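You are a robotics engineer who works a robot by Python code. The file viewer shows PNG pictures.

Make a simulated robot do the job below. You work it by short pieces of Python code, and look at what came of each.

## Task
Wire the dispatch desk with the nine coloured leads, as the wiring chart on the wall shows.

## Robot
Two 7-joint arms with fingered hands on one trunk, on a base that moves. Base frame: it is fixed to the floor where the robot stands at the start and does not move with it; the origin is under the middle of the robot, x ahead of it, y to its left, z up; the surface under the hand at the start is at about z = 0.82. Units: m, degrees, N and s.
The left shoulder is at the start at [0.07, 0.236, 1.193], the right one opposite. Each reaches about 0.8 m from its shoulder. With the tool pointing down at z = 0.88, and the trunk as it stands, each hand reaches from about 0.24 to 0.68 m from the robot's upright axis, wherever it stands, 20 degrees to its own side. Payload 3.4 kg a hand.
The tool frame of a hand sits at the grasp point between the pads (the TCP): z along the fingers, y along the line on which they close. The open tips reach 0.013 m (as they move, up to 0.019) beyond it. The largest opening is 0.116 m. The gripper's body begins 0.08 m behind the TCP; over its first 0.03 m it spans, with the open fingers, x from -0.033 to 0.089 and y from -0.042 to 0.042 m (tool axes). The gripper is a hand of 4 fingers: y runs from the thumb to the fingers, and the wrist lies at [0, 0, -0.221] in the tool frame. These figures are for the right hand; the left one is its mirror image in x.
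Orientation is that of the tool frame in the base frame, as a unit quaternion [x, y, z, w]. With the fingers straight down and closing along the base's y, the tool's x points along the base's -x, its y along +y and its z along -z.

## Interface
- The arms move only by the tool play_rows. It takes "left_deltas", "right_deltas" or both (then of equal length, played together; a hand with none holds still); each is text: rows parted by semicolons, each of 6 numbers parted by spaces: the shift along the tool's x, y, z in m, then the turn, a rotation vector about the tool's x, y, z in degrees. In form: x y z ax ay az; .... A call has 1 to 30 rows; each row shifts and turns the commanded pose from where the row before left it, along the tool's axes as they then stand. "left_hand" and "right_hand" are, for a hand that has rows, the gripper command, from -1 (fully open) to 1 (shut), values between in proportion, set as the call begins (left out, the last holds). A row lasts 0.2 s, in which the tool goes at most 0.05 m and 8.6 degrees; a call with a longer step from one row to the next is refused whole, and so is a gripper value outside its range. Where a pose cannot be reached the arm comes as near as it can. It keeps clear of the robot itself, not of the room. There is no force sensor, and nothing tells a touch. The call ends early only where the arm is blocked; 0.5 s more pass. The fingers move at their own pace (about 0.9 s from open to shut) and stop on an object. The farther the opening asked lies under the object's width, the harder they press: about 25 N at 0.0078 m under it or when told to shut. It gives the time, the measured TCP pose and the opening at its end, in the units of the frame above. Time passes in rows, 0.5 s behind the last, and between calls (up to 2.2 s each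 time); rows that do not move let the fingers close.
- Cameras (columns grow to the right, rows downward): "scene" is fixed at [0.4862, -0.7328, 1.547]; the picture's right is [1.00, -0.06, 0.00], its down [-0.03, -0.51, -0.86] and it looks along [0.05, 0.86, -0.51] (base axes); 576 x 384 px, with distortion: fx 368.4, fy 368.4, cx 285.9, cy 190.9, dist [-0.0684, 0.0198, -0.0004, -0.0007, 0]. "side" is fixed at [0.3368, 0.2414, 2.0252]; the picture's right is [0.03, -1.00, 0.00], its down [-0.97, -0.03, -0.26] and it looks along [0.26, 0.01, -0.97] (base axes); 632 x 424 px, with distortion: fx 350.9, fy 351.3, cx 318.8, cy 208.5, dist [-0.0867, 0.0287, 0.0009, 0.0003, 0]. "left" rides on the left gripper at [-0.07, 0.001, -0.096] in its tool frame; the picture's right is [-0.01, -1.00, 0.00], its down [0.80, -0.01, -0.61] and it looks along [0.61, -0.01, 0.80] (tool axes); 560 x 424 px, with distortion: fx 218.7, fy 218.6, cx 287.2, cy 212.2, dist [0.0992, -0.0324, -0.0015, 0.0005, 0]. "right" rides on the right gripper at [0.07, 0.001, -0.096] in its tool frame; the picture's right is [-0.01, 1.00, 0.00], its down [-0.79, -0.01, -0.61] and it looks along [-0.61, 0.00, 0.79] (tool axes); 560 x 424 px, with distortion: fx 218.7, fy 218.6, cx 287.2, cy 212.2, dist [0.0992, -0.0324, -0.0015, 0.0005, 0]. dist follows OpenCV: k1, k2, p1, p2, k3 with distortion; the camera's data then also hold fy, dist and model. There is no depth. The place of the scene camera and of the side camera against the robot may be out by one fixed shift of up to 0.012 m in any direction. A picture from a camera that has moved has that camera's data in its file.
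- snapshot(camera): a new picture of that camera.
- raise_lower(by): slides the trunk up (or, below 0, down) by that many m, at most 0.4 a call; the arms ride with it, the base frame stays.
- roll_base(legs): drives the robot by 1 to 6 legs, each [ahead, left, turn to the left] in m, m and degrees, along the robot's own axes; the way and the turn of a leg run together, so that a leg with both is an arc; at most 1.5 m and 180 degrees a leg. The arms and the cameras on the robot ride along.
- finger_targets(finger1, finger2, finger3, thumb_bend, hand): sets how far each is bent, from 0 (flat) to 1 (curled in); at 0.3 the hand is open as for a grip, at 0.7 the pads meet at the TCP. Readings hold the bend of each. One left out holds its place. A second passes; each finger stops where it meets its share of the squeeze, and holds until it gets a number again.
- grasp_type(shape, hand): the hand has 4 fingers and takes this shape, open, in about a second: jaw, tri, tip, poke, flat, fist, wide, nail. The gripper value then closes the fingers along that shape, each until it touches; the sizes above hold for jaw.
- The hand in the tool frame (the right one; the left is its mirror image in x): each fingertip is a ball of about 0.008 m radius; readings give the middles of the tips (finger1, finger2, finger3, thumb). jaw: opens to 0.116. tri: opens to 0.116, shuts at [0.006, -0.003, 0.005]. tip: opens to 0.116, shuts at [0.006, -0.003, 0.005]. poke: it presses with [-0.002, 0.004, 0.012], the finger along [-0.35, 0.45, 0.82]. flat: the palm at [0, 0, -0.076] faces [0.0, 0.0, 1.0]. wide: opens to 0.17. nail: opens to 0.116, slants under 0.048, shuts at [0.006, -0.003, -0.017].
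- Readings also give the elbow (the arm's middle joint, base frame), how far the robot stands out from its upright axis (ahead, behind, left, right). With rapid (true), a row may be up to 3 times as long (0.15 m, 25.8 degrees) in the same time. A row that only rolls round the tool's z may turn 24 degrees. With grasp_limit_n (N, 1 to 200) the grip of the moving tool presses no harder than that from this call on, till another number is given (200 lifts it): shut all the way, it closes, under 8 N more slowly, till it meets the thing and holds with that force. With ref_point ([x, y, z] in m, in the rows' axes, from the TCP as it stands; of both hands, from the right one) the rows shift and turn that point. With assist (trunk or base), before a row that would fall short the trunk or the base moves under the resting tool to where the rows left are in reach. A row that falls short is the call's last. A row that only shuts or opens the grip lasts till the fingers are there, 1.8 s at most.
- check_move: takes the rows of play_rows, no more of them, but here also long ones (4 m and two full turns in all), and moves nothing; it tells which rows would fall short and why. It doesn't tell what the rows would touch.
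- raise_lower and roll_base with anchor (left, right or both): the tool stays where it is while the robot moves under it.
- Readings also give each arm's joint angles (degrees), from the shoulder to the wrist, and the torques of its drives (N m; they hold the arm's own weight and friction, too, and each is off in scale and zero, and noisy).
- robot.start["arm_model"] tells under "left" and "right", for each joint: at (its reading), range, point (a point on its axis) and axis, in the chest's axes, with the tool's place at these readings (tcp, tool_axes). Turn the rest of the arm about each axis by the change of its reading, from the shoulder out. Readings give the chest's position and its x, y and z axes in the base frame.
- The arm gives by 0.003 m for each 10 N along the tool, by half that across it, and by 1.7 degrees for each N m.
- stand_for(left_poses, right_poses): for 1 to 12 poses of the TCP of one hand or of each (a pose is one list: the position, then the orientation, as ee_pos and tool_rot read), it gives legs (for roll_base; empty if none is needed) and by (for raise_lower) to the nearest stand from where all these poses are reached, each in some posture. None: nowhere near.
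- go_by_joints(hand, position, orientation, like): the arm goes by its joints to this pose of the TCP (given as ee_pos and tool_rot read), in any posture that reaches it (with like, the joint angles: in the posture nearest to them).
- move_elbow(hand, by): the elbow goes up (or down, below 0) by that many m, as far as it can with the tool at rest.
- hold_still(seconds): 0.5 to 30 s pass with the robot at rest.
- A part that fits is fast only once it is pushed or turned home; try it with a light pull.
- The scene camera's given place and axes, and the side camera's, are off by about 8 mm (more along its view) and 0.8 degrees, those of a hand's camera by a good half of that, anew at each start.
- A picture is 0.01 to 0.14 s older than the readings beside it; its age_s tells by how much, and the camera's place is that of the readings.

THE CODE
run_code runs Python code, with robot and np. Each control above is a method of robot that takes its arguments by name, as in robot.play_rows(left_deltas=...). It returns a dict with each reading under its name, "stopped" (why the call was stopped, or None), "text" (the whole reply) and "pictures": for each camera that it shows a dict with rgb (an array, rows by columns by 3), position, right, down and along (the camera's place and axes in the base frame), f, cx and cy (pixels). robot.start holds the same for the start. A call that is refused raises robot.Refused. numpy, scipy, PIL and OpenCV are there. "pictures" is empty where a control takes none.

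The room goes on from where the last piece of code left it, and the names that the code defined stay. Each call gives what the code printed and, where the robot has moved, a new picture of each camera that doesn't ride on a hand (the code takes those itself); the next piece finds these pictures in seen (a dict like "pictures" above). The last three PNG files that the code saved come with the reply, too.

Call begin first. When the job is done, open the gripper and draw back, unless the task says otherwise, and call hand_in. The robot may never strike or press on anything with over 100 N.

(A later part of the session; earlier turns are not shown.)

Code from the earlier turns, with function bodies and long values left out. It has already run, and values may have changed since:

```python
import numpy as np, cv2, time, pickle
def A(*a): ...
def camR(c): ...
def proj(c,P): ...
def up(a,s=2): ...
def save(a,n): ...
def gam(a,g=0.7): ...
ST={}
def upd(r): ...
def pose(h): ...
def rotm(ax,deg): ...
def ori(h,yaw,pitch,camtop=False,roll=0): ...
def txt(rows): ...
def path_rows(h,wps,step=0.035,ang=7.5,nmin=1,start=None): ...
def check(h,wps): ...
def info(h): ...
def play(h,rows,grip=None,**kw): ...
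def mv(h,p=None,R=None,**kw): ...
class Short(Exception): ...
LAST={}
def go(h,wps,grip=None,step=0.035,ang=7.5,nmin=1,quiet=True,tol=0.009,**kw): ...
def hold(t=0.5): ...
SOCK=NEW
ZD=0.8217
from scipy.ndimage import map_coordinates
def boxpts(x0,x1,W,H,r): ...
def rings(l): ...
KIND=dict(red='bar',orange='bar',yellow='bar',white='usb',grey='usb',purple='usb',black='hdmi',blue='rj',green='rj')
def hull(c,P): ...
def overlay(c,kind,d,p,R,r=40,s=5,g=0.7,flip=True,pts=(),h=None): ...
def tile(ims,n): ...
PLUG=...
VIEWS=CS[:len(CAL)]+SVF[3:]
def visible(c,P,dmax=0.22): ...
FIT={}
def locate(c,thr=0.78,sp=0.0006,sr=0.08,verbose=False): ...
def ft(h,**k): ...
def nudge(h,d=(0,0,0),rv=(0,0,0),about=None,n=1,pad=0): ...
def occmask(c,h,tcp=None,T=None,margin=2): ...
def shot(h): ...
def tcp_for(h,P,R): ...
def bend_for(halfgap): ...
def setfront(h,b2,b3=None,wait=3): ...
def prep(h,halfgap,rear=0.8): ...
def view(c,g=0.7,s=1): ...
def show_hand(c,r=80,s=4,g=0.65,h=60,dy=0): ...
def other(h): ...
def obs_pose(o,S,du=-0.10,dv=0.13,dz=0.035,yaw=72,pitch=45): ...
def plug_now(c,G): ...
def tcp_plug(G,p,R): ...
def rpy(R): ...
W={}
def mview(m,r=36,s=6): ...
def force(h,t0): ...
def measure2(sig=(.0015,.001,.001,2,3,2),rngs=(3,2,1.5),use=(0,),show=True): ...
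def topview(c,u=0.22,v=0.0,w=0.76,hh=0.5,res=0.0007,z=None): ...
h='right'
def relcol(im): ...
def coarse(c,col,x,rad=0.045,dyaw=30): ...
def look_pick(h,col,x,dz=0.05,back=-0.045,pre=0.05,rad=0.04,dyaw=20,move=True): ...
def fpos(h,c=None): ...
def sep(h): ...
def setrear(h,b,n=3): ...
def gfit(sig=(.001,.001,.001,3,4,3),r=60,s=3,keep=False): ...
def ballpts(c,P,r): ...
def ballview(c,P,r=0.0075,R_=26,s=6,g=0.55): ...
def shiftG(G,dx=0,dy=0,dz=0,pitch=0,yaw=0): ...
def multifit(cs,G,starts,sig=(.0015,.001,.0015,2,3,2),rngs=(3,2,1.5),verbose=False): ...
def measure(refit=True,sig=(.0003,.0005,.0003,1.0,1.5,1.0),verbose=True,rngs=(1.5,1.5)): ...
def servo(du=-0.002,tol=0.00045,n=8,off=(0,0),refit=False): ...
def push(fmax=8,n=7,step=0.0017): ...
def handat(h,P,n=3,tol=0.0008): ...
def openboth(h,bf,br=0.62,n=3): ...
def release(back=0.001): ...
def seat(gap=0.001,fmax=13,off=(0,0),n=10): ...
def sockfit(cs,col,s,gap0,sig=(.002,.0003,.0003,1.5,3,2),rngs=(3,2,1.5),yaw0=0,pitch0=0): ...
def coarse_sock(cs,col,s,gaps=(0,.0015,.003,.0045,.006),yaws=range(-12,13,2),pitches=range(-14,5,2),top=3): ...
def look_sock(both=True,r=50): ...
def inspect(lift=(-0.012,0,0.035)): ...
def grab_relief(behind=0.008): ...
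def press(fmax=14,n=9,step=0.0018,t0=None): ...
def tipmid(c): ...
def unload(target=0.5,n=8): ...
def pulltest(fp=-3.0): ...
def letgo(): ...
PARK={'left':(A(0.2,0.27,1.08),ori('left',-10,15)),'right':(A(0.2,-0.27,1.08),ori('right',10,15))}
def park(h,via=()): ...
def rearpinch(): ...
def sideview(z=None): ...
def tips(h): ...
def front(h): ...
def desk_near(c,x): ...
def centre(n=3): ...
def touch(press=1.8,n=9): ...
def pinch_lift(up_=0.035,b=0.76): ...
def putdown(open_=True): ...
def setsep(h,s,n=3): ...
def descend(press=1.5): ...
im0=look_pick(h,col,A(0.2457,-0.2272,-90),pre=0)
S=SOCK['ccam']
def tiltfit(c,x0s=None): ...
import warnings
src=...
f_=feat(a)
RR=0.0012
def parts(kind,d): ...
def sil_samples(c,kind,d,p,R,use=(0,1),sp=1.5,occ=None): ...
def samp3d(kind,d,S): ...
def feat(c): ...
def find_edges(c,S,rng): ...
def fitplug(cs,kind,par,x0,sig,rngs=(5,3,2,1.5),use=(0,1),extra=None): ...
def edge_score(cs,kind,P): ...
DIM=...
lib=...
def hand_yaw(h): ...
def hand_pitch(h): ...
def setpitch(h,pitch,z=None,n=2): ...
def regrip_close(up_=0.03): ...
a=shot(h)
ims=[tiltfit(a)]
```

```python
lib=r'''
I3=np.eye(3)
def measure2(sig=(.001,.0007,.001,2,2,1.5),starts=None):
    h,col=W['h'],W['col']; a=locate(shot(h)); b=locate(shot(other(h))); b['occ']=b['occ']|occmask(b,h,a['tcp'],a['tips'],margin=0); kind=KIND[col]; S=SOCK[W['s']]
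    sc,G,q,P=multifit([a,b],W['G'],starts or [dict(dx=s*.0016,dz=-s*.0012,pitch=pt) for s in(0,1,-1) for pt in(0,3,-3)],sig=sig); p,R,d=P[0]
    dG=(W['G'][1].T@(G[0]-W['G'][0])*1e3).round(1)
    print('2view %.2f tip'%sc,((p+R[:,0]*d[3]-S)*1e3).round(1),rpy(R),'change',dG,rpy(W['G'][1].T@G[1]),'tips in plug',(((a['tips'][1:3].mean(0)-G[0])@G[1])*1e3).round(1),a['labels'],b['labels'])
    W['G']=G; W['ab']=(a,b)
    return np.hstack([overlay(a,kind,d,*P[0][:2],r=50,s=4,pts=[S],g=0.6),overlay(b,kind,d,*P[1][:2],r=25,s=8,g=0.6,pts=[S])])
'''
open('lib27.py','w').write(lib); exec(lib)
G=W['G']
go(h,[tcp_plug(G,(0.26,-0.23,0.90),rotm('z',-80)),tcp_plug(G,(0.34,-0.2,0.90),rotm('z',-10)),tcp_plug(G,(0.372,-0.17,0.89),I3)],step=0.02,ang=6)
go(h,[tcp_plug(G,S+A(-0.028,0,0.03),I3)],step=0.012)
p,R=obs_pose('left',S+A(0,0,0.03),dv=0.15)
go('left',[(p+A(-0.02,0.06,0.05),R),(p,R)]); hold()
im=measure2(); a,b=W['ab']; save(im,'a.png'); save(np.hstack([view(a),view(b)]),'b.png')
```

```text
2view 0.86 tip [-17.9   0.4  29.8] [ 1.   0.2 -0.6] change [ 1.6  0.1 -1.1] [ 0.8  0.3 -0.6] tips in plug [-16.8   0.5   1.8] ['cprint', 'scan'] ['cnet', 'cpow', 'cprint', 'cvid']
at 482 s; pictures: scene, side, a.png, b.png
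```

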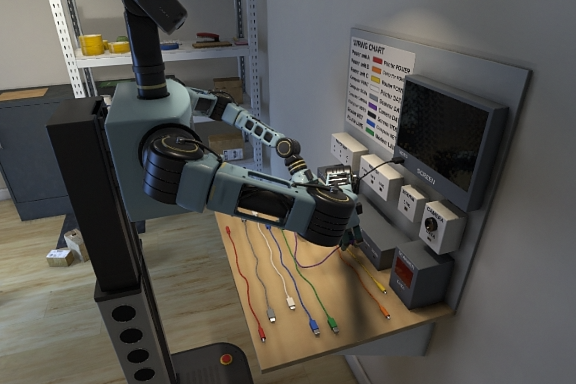

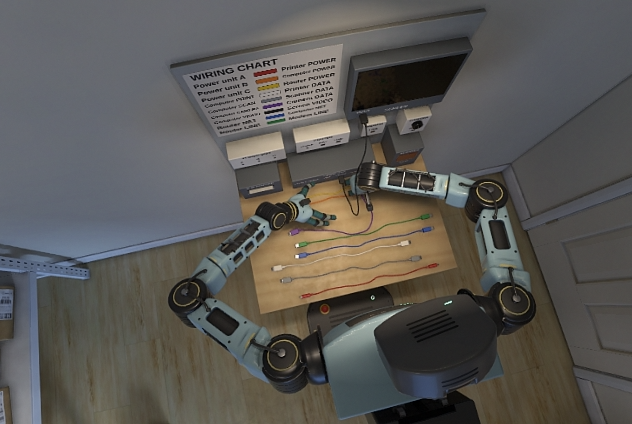

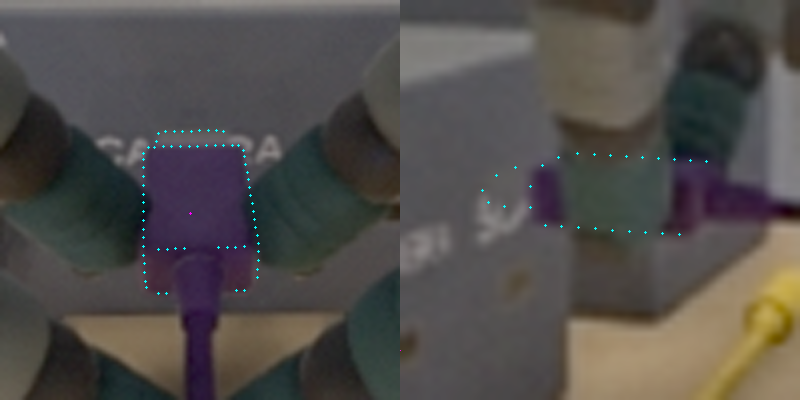

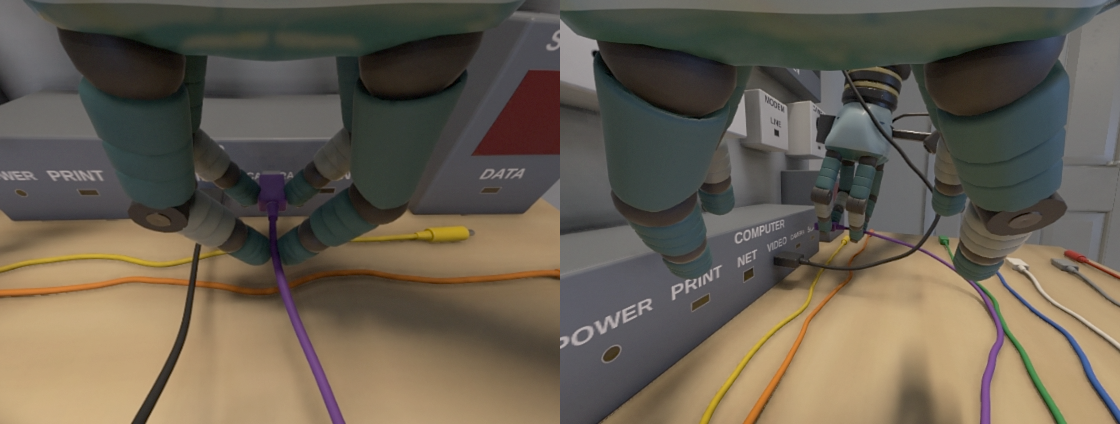

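```python
lib=r'''
def push(fmax=9,n=8,step=0.0018,stop=0.0005):
    h=W['h']; W['t0']=A(ST[h+'_joint torques']); ims=[]; s0=sep(h); G0=W['G']; e=np.zeros(3)
    for i in range(n):
        nudge(h,(step,e[1],e[2]),pad=1); m=measure(sig=(.0015,.0005,.0004,1.5,2,1.5),rngs=(3.5,2,1.5)); ims.append(mview(m,s=4))
        W['G']=m['G'] if m['q']['good']>0.6*m['q']['n'] and m['gap']<0.009 else W['G']
        slip=(G0[1].T@(m['G'][0]-G0[0]))[0]; F=force(h,W['t0'])[0]
        e=-0.5*m['tip']*(np.abs(m['tip'])>0.0006) if m['gap']>0.006 else np.zeros(3)
        if F>fmax or sep(h)<s0-0.003 or abs(rpy(m['R'])[1])>8 or m['gap']<stop or slip<-0.004 or (F>4.5 and m['gap']>0.0085): break
    print('slip %.1f'%(slip*1e3)); W['gap']=m['gap']
    return tile(ims,5) if len(ims)>5 else np.hstack(ims)
'''
open('lib28.py','w').write(lib); exec(lib)
mv(h,*tcp_plug(W['G'],S+A(-0.02,0,0),I3),step=0.008)
m=servo()
save(push(),'a.png')
```

```text
servo [[-9.2, 0.5, 0.2], [-3.7, -0.7, -0.5], [-2.5, -0.1, -1.3], [-1.7, -0.5, -1.0], [-1.6, 0.4, 0.4]]
tip [-1.6  0.4  0.8] gap 10.6 ypr [-0.4 -1.   0.1] dG [-0.   0.2  0.   0.1 -0.9 -0.4] 29/43 2 
tip [-1.1  0.9  1.1] gap 10.1 ypr [-0.3 -1.2  0.6] dG [-0.7  0.1 -0.   0.6 -1.1 -0.4] 31/43 2 F [ 0.6  0.2 -0.3] sep 28.1
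tip [0.  0.6 0.4] gap 9.0 ypr [ 0.1 -1.2  0.3] dG [-0.5  0.1  0.   0.3 -1.1  0. ] 32/43 2 F [ 2.4  0.5 -1.4] sep 28.1
tip [1.1 0.6 0.9] gap 7.9 ypr [-0.3 -1.4  0.5] dG [-0.7  0.1  0.   0.1 -0.2 -0.5] 32/41 2 F [ 4.5  0.4 -0.2] sep 28.1
tip [1.7 0.7 0.8] gap 7.3 ypr [-0.5 -1.6  0.7] dG [-0.2  0.1  0.1  0.2 -0.3 -0.2] 32/44 2 F [ 7.6  0.3 -1.9] sep 28.1
tip [2.3 0.6 0.8] gap 6.6 ypr [-0.5 -2.1  0.9] dG [-0.2 -0.   0.1  0.1 -0.5  0. ] 32/43 2 F [ 8.7  0.4 -2.6] sep 28.1
tip [2.8 0.4 0.7] gap 6.2 ypr [-1.1 -2.   0.9] dG [-0.1 -0.1  0.1  0.1  0.1 -0.5] 32/43 2 F [10.6  0.4 -3.2] sep 28.1
slip -1.6
at 489 s; pictures: scene, side, a.png
```

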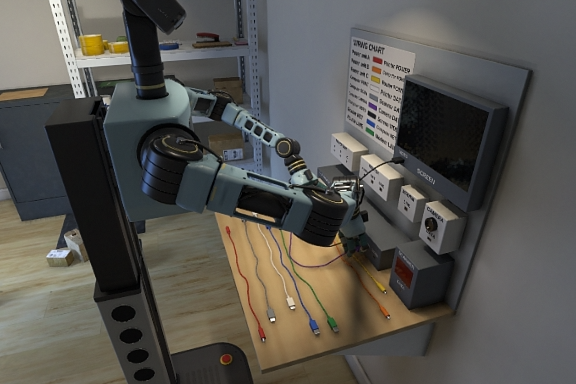

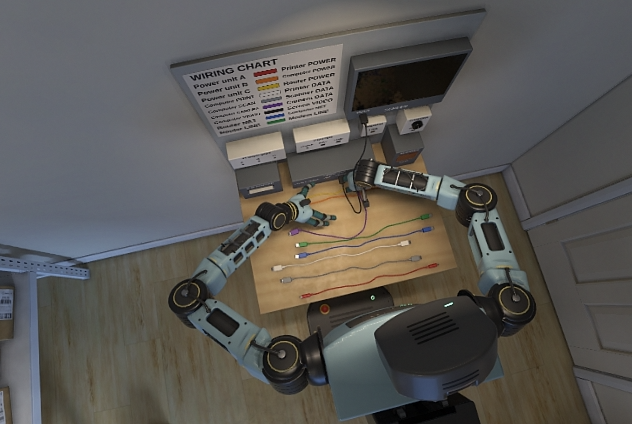

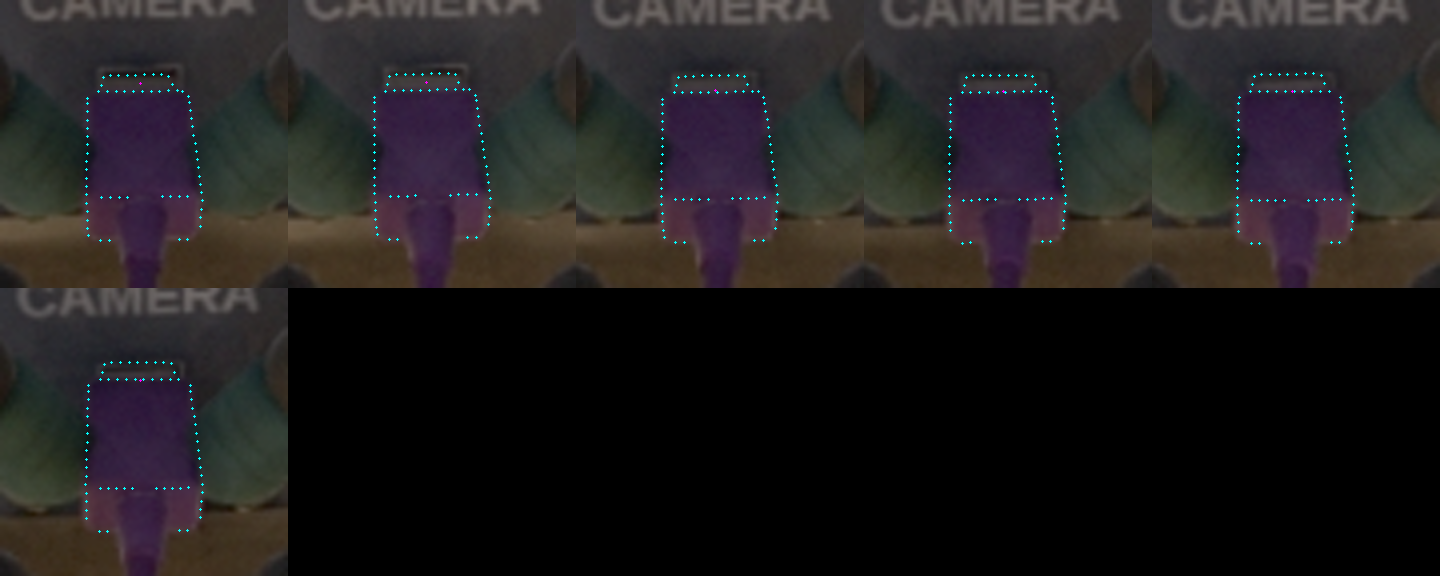

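```python
ims=[]
for dd in[(0,-0.001,-0.001),(0.001,0,-0.0005),(0.0015,0,0),(0.0015,0,0)]:
    nudge(h,dd,pad=1); m=measure(sig=(.0015,.0005,.0004,1.5,2,1.5),rngs=(3.5,2,1.5)); ims.append(mview(m,s=4))
    if sep(h)<0.0255 or m['gap']<0.0015: break
save(np.hstack(ims),'a.png')
```

```text
tip [ 3.2 -0.1  0.6] gap 5.8 ypr [-0.3 -4.4  0.8] dG [-0.4  0.1  0.1 -0.2 -2.3  0.6] 30/42 2 F [11.9 -0.9 -3.3] sep 28.1
tip [4.7 0.3 0.2] gap 4.3 ypr [-0.7 -4.1  0.6] dG [-0.9  0.6  0.1 -0.3 -1.9  0.4] 31/40 2 F [ 7.9  0.4 -2.9] sep 26.6
tip [4.6 0.2 0.4] gap 4.4 ypr [-0.5 -4.8  0.4] dG [-1.2  0.5  0.1 -0.5 -2.6  0.5] 29/41 2 F [11.  -0.2 -4.1] sep 26.6
tip [ 8.6 -1.7  0.2] gap 0.3 ypr [-1.2 -5.8  1.5] dG [-0.9 -0.2  0.1  0.5 -3.7 -0.2] 19/39 2 F [ 5.3 -0.1 -1. ] sep 24.6
at 492 s; pictures: scene, side, a.png
```

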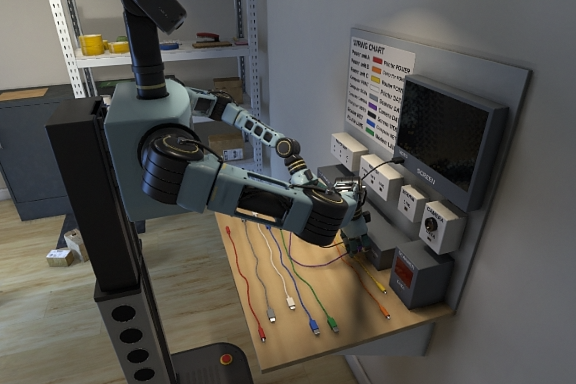

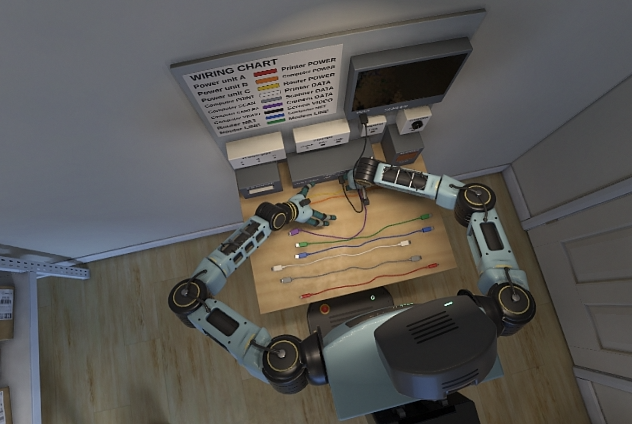

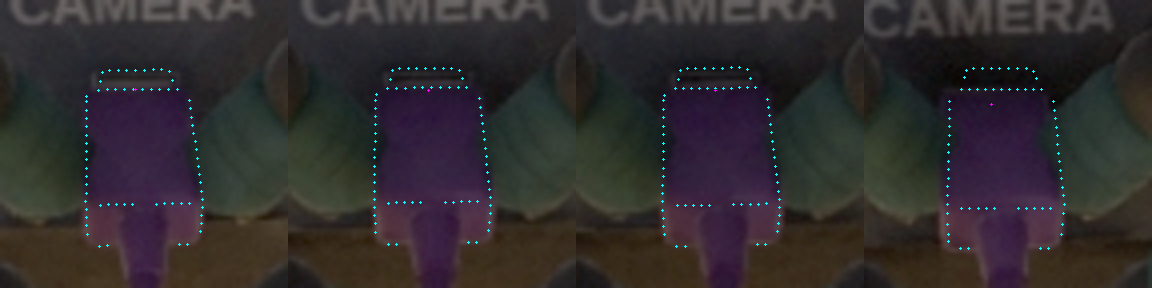

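```python
unload(1.5); release(0); nudge(h,(-0.012,0,0.004),n=2,pad=1)
im=look_sock(both=False)
if W['gap']<0.0065:
    ims=grab_relief(); ims+=press(fmax=15)
    save(np.hstack([im[50:350]]+ims[-4:]),'a.png')
else: save(im,'a.png')
```

```text
in socket: gap 1.2 ypr [ 1.7 -4.8 -0. ] {'n': 73, 'good': 53, 'med': 0.19} 0.73
relief: tipmid [-36.7  -0.8  -1.7] sep 18.4
centred: tipmid [-36.4   0.6   0.2] sep 18.4
  press tipmid [-35.9   0.8  -0.1] F [ 5.5  0.2 -1.6] sep 18.4
  press tipmid [-34.5   1.   -0.7] F [ 7.1 -0.1 -2. ] sep 18.4
  press tipmid [-33.6   1.   -0.4] F [ 9.   0.3 -1.8] sep 18.4
  press tipmid [-33.2   0.3   0.1] F [11.6 -0.3 -0.9] sep 18.4
  press tipmid [-32.7   0.   -0.2] F [15.2 -0.8  0. ] sep 17.1
at 502 s; pictures: scene, side, a.png
```

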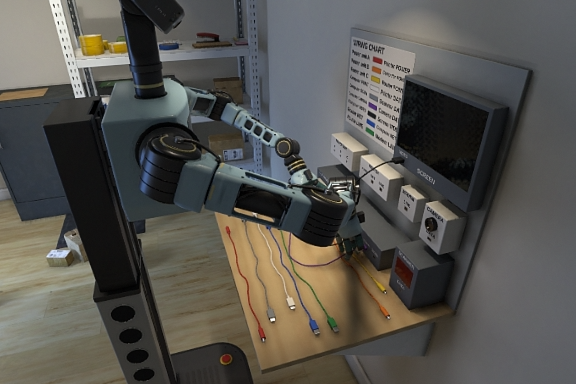

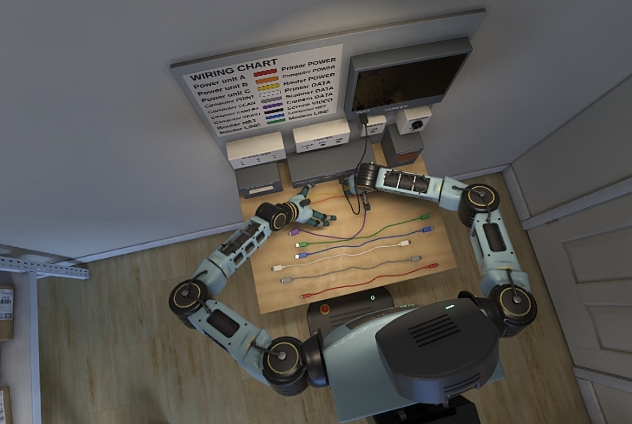

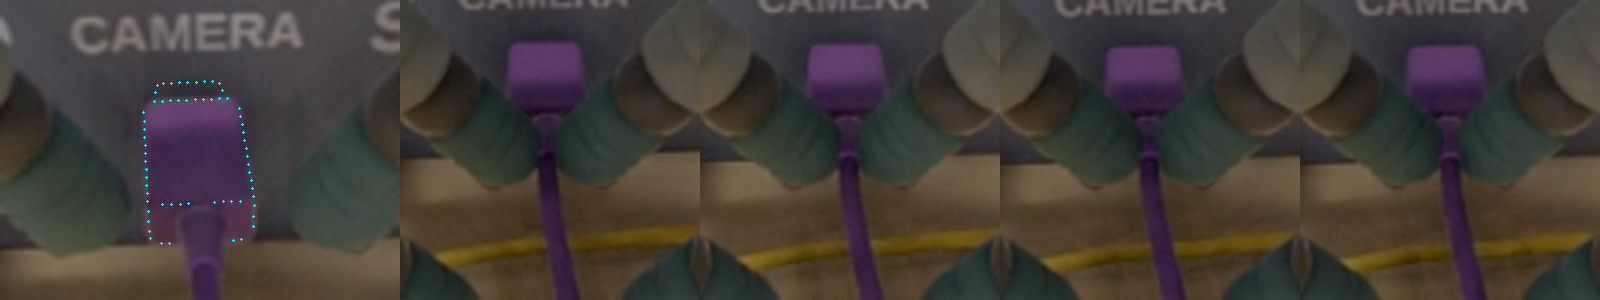

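```python
pulltest(); letgo(); im=inspect((-0.004,0,0.035))
p,R=pose(h); go(h,[(p+A(-0.005,-0.11,0.005),None),(A(0.25,-0.22,1.0),ori(h,0,15))],step=0.02)
b=locate(shot('left'))
save(np.hstack([im,overlay(b,'usb',DIM['usb'],S,I3,r=25,s=8,g=0.6)]),'a.png')
go('left',[(pose('left')[0]+A(-0.03,0.06,0.08),None),PARK['left']])
save(topview(sideview(),u=0.2,hh=0.46,res=0.0008),'b.png')
```

```text
pull: u -33.6 -> -33.7 at F -3.1
pressed again: u -32.8 F 9.3
in socket: gap 0.2 ypr [ 0.5 -0.2 -0.7] {'n': 89, 'good': 74, 'med': 0.13} 0.82
at 517 s; pictures: scene, side, a.png, b.png
```

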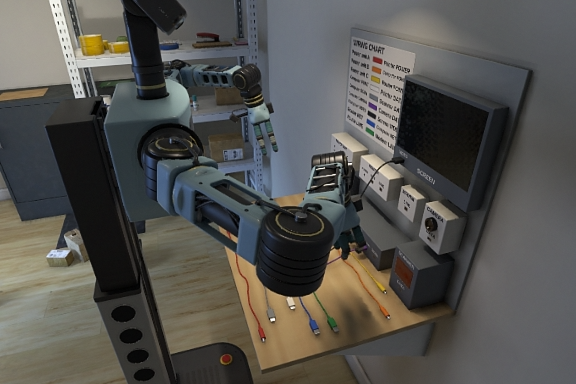

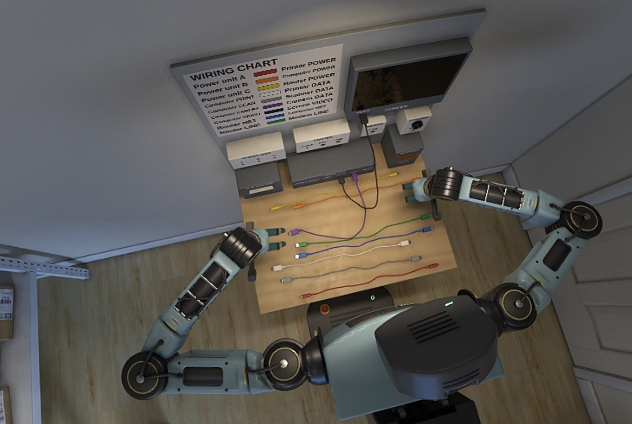

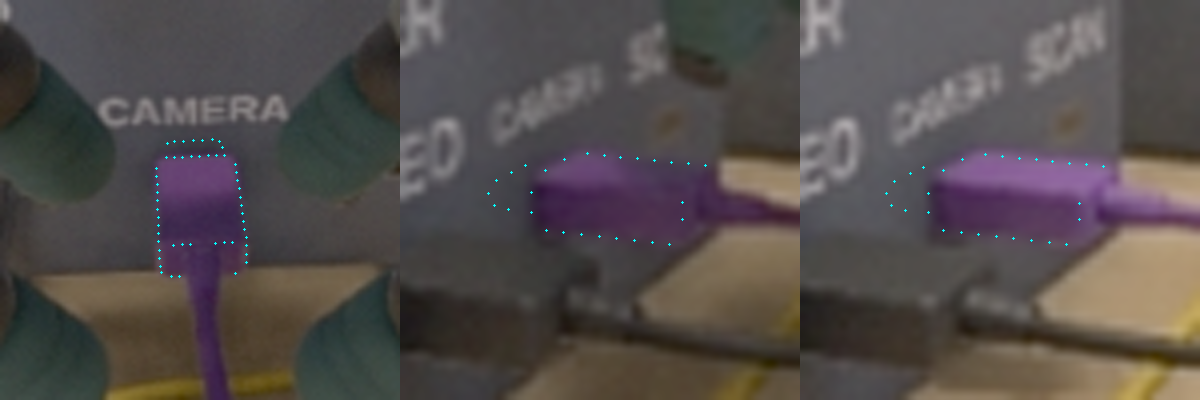

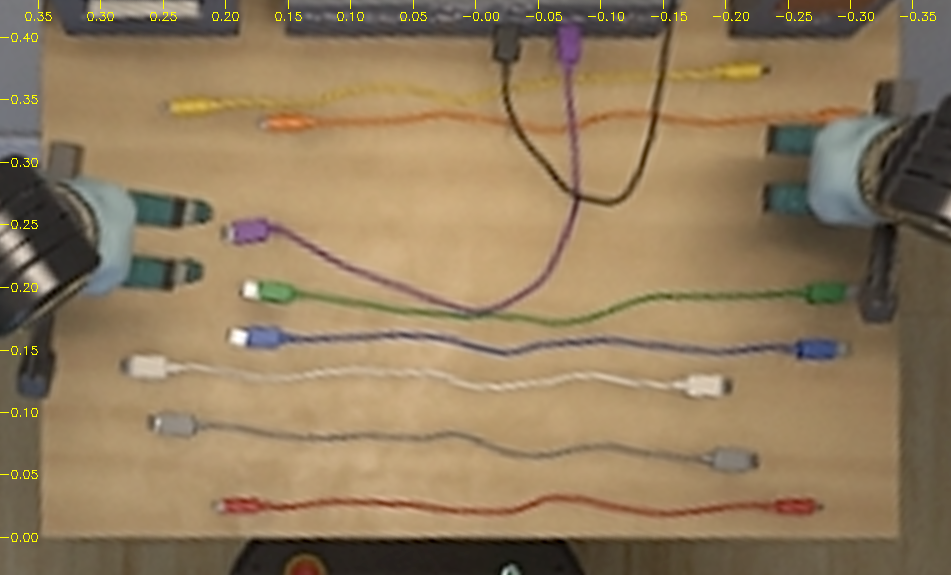

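```python
lib=r'''
GRIPX=0.018
def regrip(pitch=-3):
    h,col=W['h'],W['col']; d=DIM[KIND[col]]
    rearpinch(); print('rear',tips(h)[[0,3]].ravel(),'sep %.1f'%(sep(h)*1e3))
    setpitch(h,pitch,0.022); setfront(h,bend_for(d[1]/2+0.004))
    nudge(h,(0,0,ZD+0.0125-fpos(h)[2]),n=3,pad=1)
    z=fpos(h,shot(h))[2]-ZD; nudge(h,(0,0,0.0102-z),pad=1)
    im=tiltfit(shot(h))
    for i in range(2):
        if W['T'][2]>0.0018 and hand_pitch(h)>-8:
            setpitch(h,hand_pitch(h)-3,0.0104); im=tiltfit(shot(h))
    return im
'''
open('lib29.py','w').write(lib); exec(lib)
h='right'; col='purple'
go(h,[(A(0.17,-0.15,1.0),ori(h,30,20)),(A(0.19,0.05,0.98),ori(h,80,20))])
prep(h,DIM['usb'][1]/2+0.004)
im0=look_pick(h,col,A(0.245,0.193,95)); save(im0,'a.png'); info(h)
```

```text
right at [ 0.1834 -0.1657  0.9984] err mm [  -6.6 -215.7   18.4] deg [ -0.8   0.9 -55. ] q [76.9, 69.0, -91.9, 144.1, 60.7, -73.7, -36.5]
Traceback (most recent call last):
  File "code81", line 18, in <module>
    go(h,[(A(0.17,-0.15,1.0),ori(h,30,20)),(A(0.19,0.05,0.98),ori(h,80,20))])
    ~~^^^^^^^^^^^^^^^^^^^^^^^^^^^^^^^^^^^^^^^^^^^^^^^^^^^^^^^^^^^^^^^^^^^^^^^
Short: right hand out of reach, approached as far as the arm can: row 5 (row 5: joint 4 at its end (1 is at the shoulder); short by 0.019 m and 5.0 degrees) | right joints allow a turn about the tool's z of: [210.0, -140.0]
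at 519 s; pictures: scene, side
```

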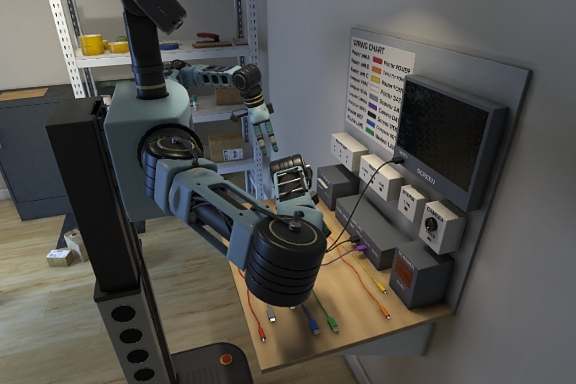

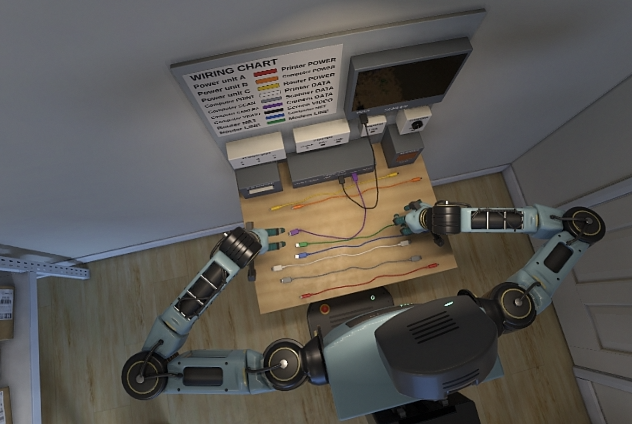

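```python
lib=r'''
def goc(h,wps,**k):
    t=check(h,wps)
    if not t.startswith('every row is in reach'): raise Short('check: '+t[:600])
    return go(h,wps,**k)
PARK={'left':(A(0.2,0.42,1.08),ori('left',0,10)),'right':(A(0.2,-0.42,1.08),ori('right',0,10))}
'''
open('lib30.py','w').write(lib); exec(lib)
goc('left',[PARK['left']])
goc(h,[(A(0.19,-0.12,0.95),ori(h,40,8)),(A(0.20,0.0,0.95),ori(h,80,12)),(A(0.22,0.12,0.95),ori(h,92,20))])
prep(h,DIM['usb'][1]/2+0.004)
im0=look_pick(h,col,A(0.245,0.193,95)); save(im0,'a.png'); info(h)
```

```text
coarse 0.64 [  0.2459   0.1881 100.    ] plug [ 0.2465  0.1871 97.0945] {'n': 110, 'good': 79, 'med': 0.27}
right p [0.245  0.1973 0.8775] z [-0.0308  0.3406 -0.9397] x [ 0.0822 -0.9361 -0.342 ] w 0.0127 q [66.5, -12.1, -95.2, 56.5, 79.4, -59.2, -116.5] elb [ 0.1298 -0.1534  1.1623]
at 533 s; pictures: scene, side, a.png
```

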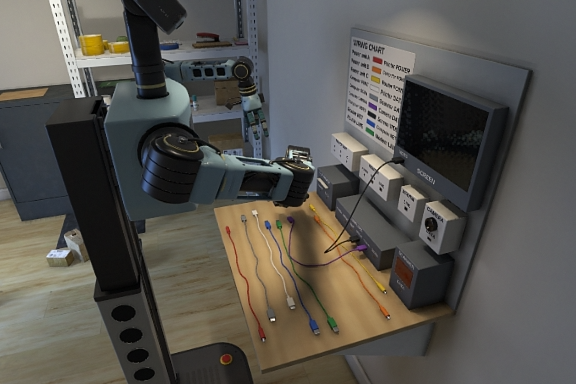

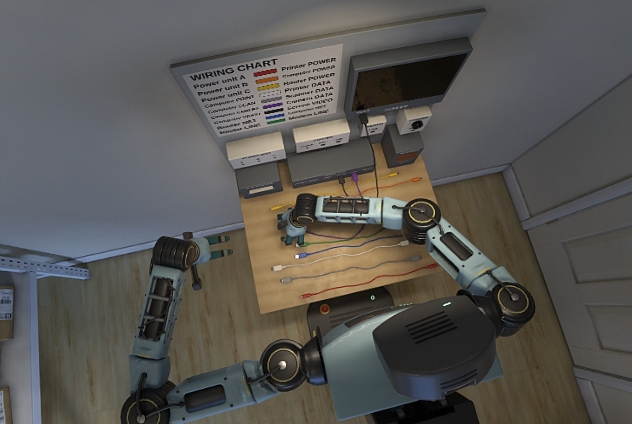

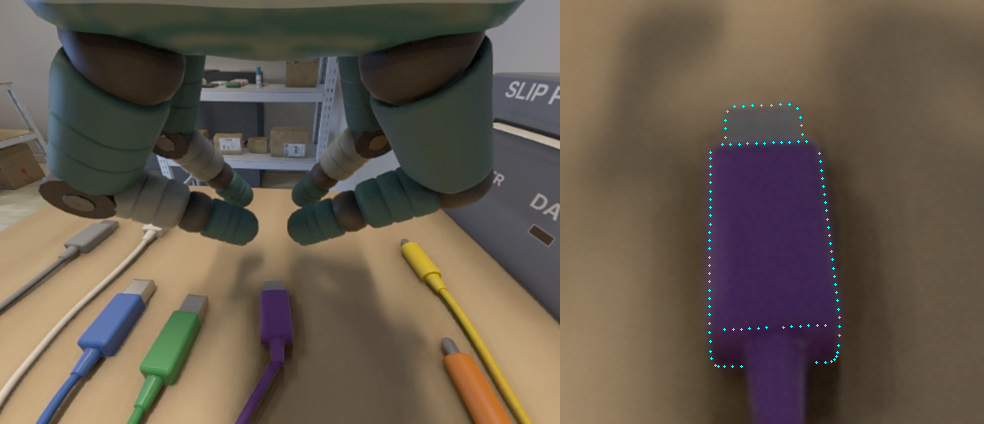

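```python
lib=r'''
def rearpinch(b=0.715):
    h=W['h']; setrear(h,0.60); setrear(h,b,2)
'''
open('lib31.py','w').write(lib); exec(lib)
im=descend(); im2=pinch_lift(0.026)
ims=[im,im2]
if sep(h)>0.024:
    im3=regrip(); save(im3,'b.png')
save(np.hstack(ims),'a.png')
```

```text
centre: tips in plug [-14.9   0.1   8. ] yaw 97.2 0.76
pre [-0.0195  0.0164  0.0041 -0.0187 -0.0174  0.0044]
touch: z 8.3 [ 0.5 -0.5 -1.6]
sep 28.0 -> 28.0 lifted [96.1 -2.4  3.6] 0.7 tips in plug [-17.6  14.3   4.3 -16.8 -13.6   4.3]
rear [ 0.0182  0.0084  0.0033  0.0192 -0.0065  0.0035] sep 28.0
tilt: score 0.84 ypr [108.2   1.2   0.1] tips in plug [-23.9   2.3  14.4] tip height 19.9
tilt: score 0.83 ypr [108.4   1.6   0. ] tips in plug [-24.2   2.4  14.3] tip height 19.9
tilt: score 0.81 ypr [108.3   1.9  -0.2] tips in plug [-24.1   2.3  14.1] tip height 19.9
at 553 s; pictures: scene, side, b.png, a.png
```

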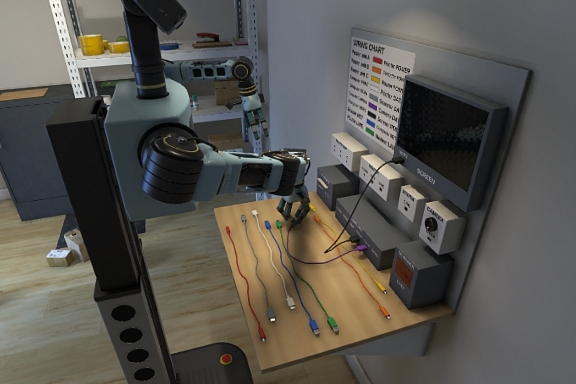

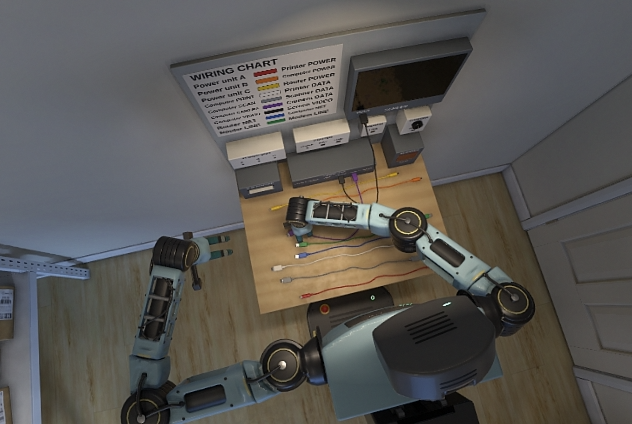

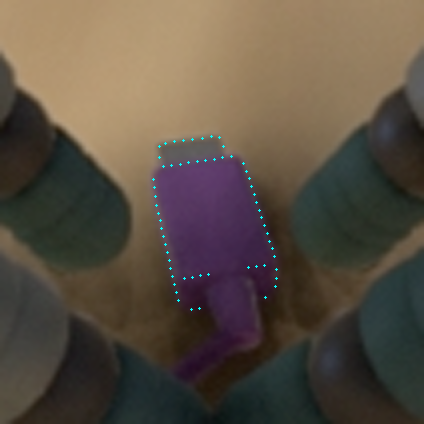

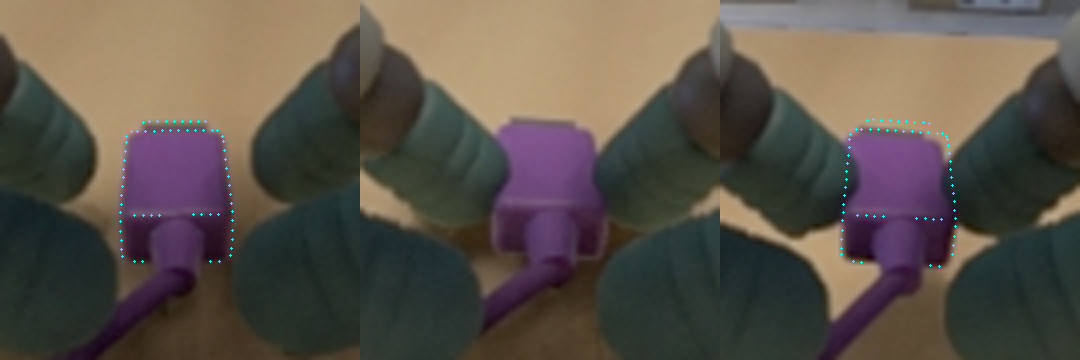

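```python
print([l for l in LAST['r']['text'].split('\n') if not l.startswith(('left','chest'))])
t0=A(ST[h+'_joint torques']); z0=fpos(h)[2]
r=nudge(h,(0,0,0.03),n=3,pad=1); print(fpos(h)[2]-z0,force(h,t0),t0,ST[h+'_joint torques'])
a=shot(h); save(np.hstack([view(a)]),'a.png')
```

```text
['clock: 551.9', 'right_ee_pos: [0.5845, 0.3056, 0.8466]', 'right_tool_rot: [0.827, -0.562, -0.005, -0.005]', 'right_gripper_width: 0.0', 'right_shape: fingers', 'right_bend: [0.7, 0.62, 0.62, 0.71]', 'right_fingertips: [[0.0182, 0.0077, 0.0033], [-0.0193, 0.0202, 0.0051], [-0.0192, -0.0197, 0.0055], [0.0192, -0.0072, 0.0035]]', 'right_joint angles: [67.2, -21.0, -101.8, 42.7, 77.7, -71.4, -119.4]', 'right_joint torques: [10.75, -3.9, 3.09, 0.6, 0.02, 0.09, -0.13]', 'right_elbow: [0.5185, 0.0205, 1.1658]', "right hand out of reach, approached as far as the arm can: row 1 (row 1: the arm would meet the robot's body; short by 0.01 m and 0.0 degrees)", "right joints allow a turn about the tool's z of: [0.0, -50.0]", 'trunk travel left (down, up): [-0.775, 0.165]', 'robot x, y, heading: [0.2031, 0.056, 14.6]', 'stands out: [0.486, 0.263, 0.575, 0.301]']
0.029799999999999938 [ 0.2468 -0.1622 -0.4136] [10.66 -4.29  3.17  0.2   0.08  0.11 -0.06] [9.88, -3.99, 3.58, 0.0, -0.02, 0.07, -0.11]
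at 554 s; pictures: scene, side, a.png
```

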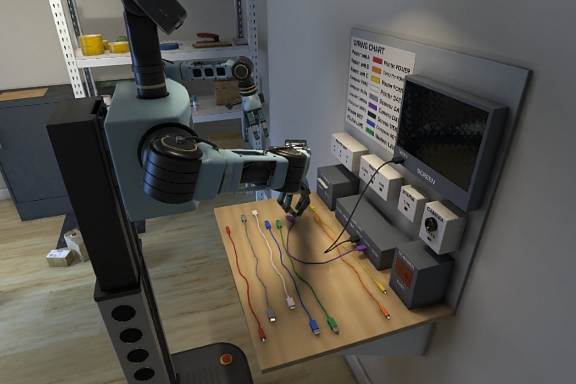

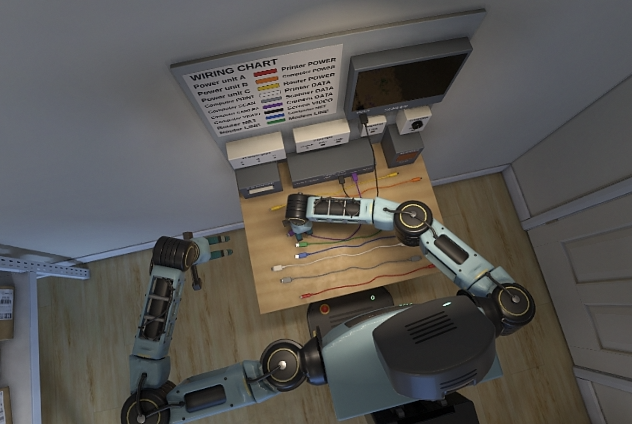

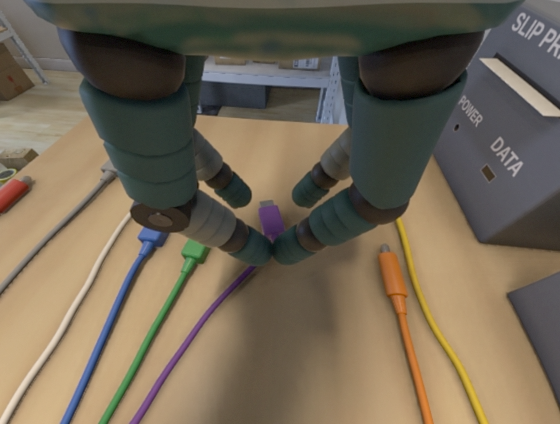

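```python
lib=r'''
def play(h,rows,grip=None,**kw):
    r=None
    for i in range(0,len(rows),30):
        a={h+'_deltas':txt(rows[i:i+30])}; a.update(kw)
        if grip is not None and i==0: a[h+'_hand']=float(grip)
        r=upd(robot.play_rows(**a)); LAST['r']=r
        msg=[l for l in r['text'].split('\n') if 'out of reach' in l or 'blocked' in l]
        if r.get('stopped') or msg: raise Short(str(r.get('stopped'))+' | '.join(msg))
    return r
def slide_to(u,v,yaw,z=0.009,**k):
    go(W['h'],[tcp_plug(W['G'],(u,v,ZD+z),rotm('z',yaw))],step=0.012,ang=5,**k)
'''
open('lib32.py','w').write(lib); exec(lib)
R=ori(h,100,20); mv(h,tcp_for(h,A(0.245,0.17,ZD+0.07),R),R)
prep(h,DIM['usb'][1]/2+0.004)
im0=look_pick(h,col,A(0.24,0.2,108),pre=0,back=-0.035)
im=descend(); im2=pinch_lift(0.005)
x=W['x']; k=A(x[0],x[1],0)-rotm('z',x[2])[:,0]*0.039; ims=[]
for yaw in(85,65,45):
    P=k+rotm('z',yaw)[:,0]*0.041; slide_to(P[0],P[1],yaw)
ims.append(show_hand(shot(h),80,3,h=80,dy=-30))
slide_to(0.285,0.125,25); hold()
ims.append(show_hand(shot(h),80,3,h=80,dy=-30)); print(sep(h))
save(np.hstack(ims),'a.png')
```

```text
coarse 0.64 [  0.2439   0.1944 108.    ] plug [  0.2441   0.1931 109.1678] {'n': 102, 'good': 85, 'med': 0.25}
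centre: tips in plug [-15.7  -0.9   9.6] yaw 108.8 0.75
centre: tips in plug [-16.6   0.9   9.1] yaw 109.1 0.76
centre: tips in plug [-16.6   0.1   9.2] yaw 109.0 0.72
pre [-0.0189  0.0148  0.0036 -0.0193 -0.0172  0.0049]
touch: z 8.3 [ 0.3  0.7 -2.9]
sep 28.4 -> 28.4 lifted [110.1  -1.4   2.9] 0.73 tips in plug [-16.2  13.3   4.3 -16.2 -15.1   4.3]
0.02112747026976964
at 580 s; pictures: scene, side, a.png
```

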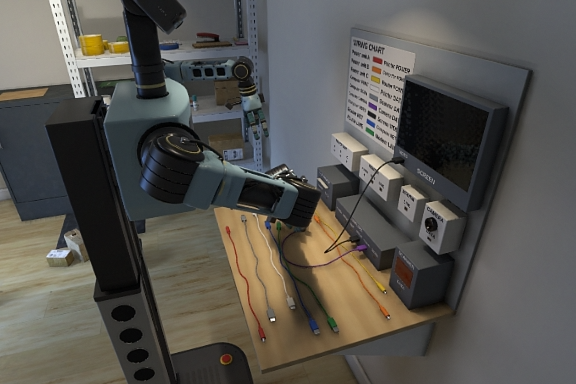

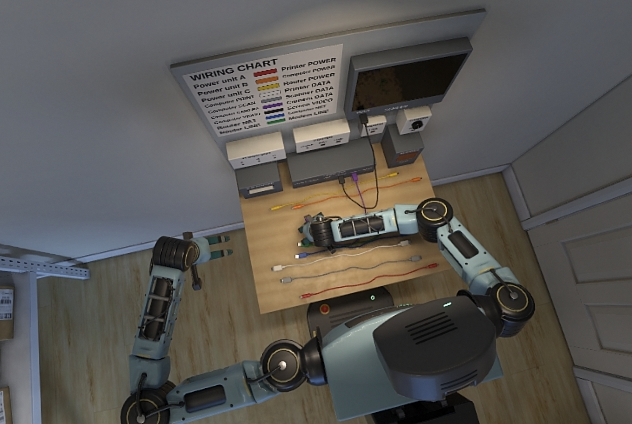

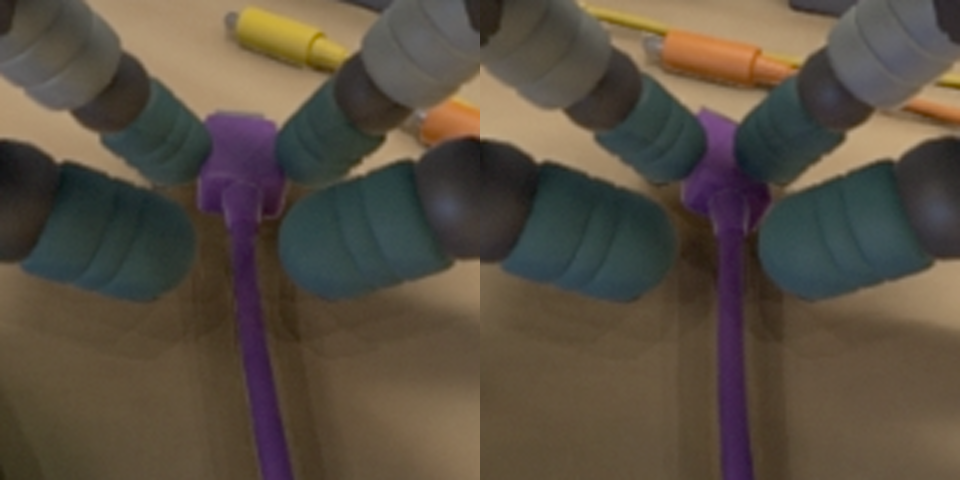

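```python
lib=r'''
def limit(h,n): play(h,[np.zeros(6)],grasp_limit_n=n)
def pick2(force_=6,press=1.5):
    h,col=W['h'],W['col']; d=DIM[KIND[col]]
    im=descend(press); limit(h,force_)
    ft(h,finger2=0.76,finger3=0.76); s1=sep(h)
    nudge(h,(0,0,0.024),n=3); c=shot(h); print('weak pinch sep %.1f -> %.1f'%(s1*1e3,sep(h)*1e3)); ims=[im,show_hand(c,60,3,h=60,dy=-20)]
    if sep(h)<d[1]+0.006: limit(h,200); return np.hstack(ims),False
    rearpinch(); c=shot(h); ims.append(show_hand(c,60,3,h=60,dy=-20)); print('rear',tips(h)[[0,3]].ravel(),'sep %.1f'%(sep(h)*1e3))
    setpitch(h,-3,0.022); setfront(h,bend_for(d[1]/2+0.004)); limit(h,200)
    nudge(h,(0,0,ZD+0.0125-fpos(h)[2]),n=3,pad=1)
    z=fpos(h,shot(h))[2]-ZD; nudge(h,(0,0,0.0102-z),pad=1)
    im=tiltfit(shot(h))
    for i in range(2):
        if 0.0018<W['T'][2] and hand_pitch(h)>-8 and -rpy(W['tp'][1])[1]<-6:
            setpitch(h,hand_pitch(h)-3,0.0104); im=tiltfit(shot(h))
    ims.append(cv2.resize(im,(360,360)))
    return np.hstack(ims),abs(W['T'][2])<0.0024 and abs(W['T'][1])<0.0035
'''
open('lib33.py','w').write(lib); exec(lib)
setfront(h,bend_for(0.00825+0.004)); nudge(h,(0,0,0.02),n=3)
im0=look_pick(h,col,A(0.285,0.125,25),pre=0,back=-0.03); save(im0,'b.png')
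if W['lookq']['good']>0.6*W['lookq']['n']:
    im,ok=pick2(); save(im,'a.png')
    if ok: save(regrip_close(),'c.png')
```

```text
coarse 0.73 [ 0.2872  0.1247 20.    ] plug [ 0.2864  0.1247 21.3577] {'n': 88, 'good': 77, 'med': 0.12}
centre: tips in plug [-16.8   0.5   7. ] yaw 21.0 0.67
pre [-0.0193  0.0174  0.0044 -0.0185 -0.0171  0.0046]
touch: z 9.5 [ 0.6  0.  -4.6]
weak pinch sep 31.4 -> 30.1
rear [ 0.0192  0.0046 -0.0037  0.0192 -0.0062  0.0045] sep 29.3
tilt: score 0.30 ypr [21.7 10.8 -0.3] tips in plug [-21.9   0.8   1.5] tip height 10.0
sep 17.6 -> 17.6 lifted [21.7 16.9 -0.8] theta 14.0 0.73 tips in plug [-23.5   7.5   4.7 -23.5 -10.1   3.9]
at 610 s; pictures: scene, side, b.png, a.png, c.png
```

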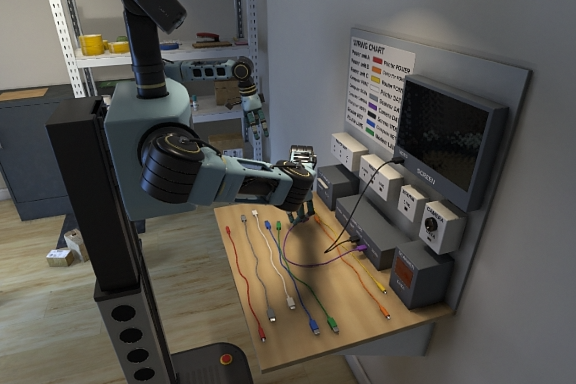

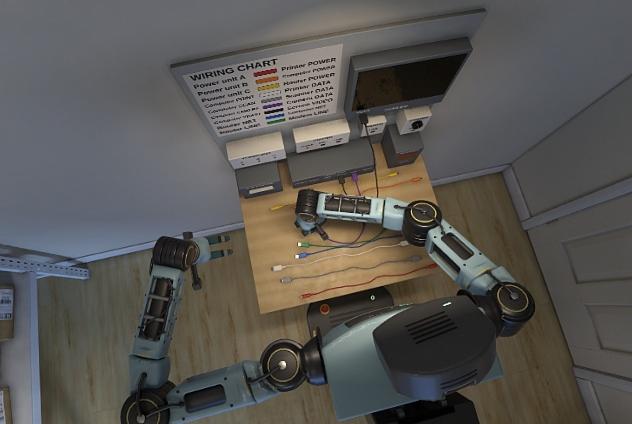

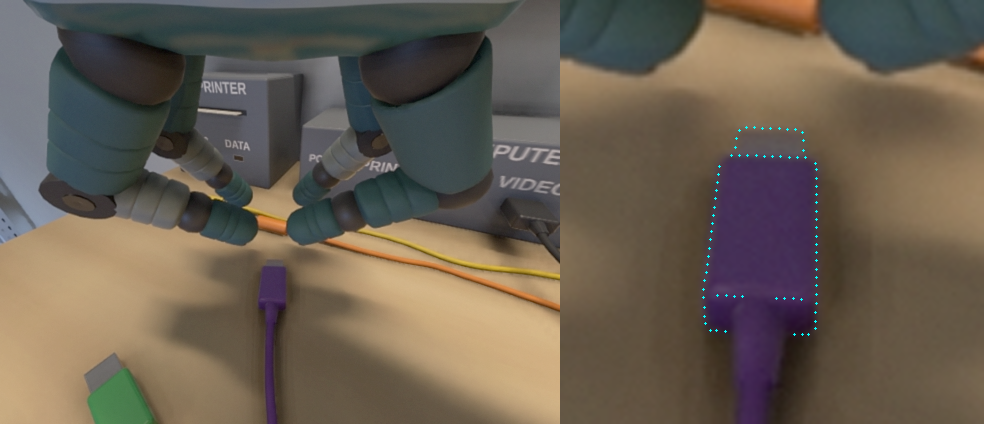

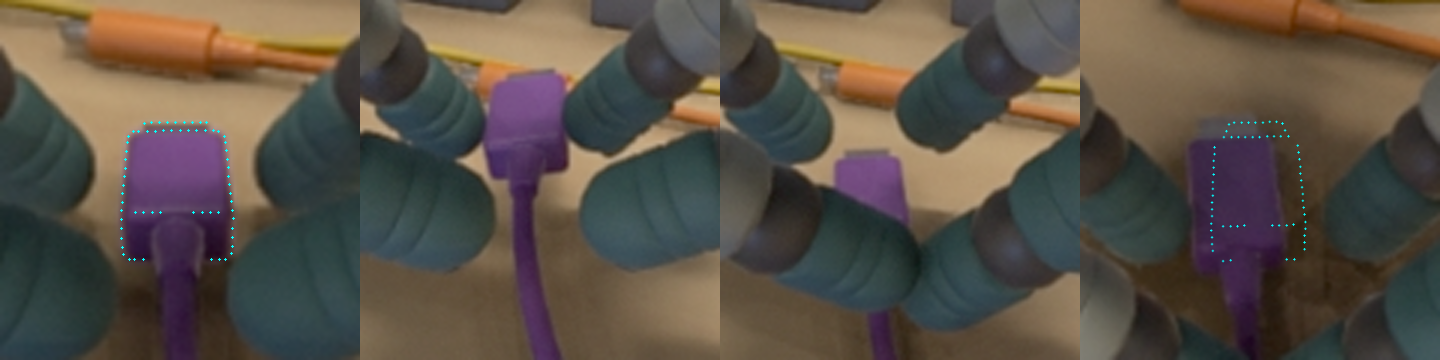

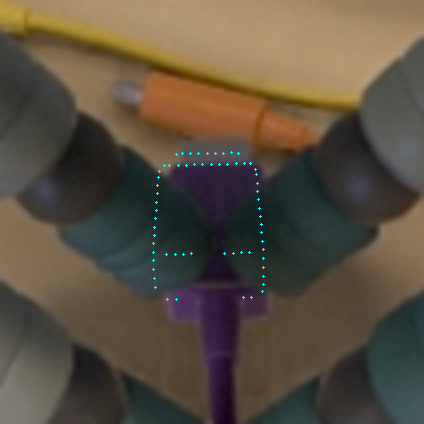

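```python
print(tips(h), (fpos(h)[2]-ZD))
P=fpos(h); p=P+A(-0.055,0.125,0.02); R=ori('left',-68,45)
goc('left',[(p+A(-0.02,0.06,0.08),R),(p,R)]); hold()
a=shot(h); b=shot('left')
u,v=proj(b,P)
save(np.hstack([view(a),up(gam(b['rgb'][int(v)-50:int(v)+56,int(u)-70:int(u)+70],0.6),4)[::-1,::-1]]),'a.png')
```

```text
[[ 0.0195  0.0078  0.0022]
 [-0.0185  0.0094  0.0009]
 [-0.0185 -0.0082  0.0015]
 [ 0.0179 -0.0074  0.0039]] 0.04126777072610066
at 614 s; pictures: scene, side, a.png
```

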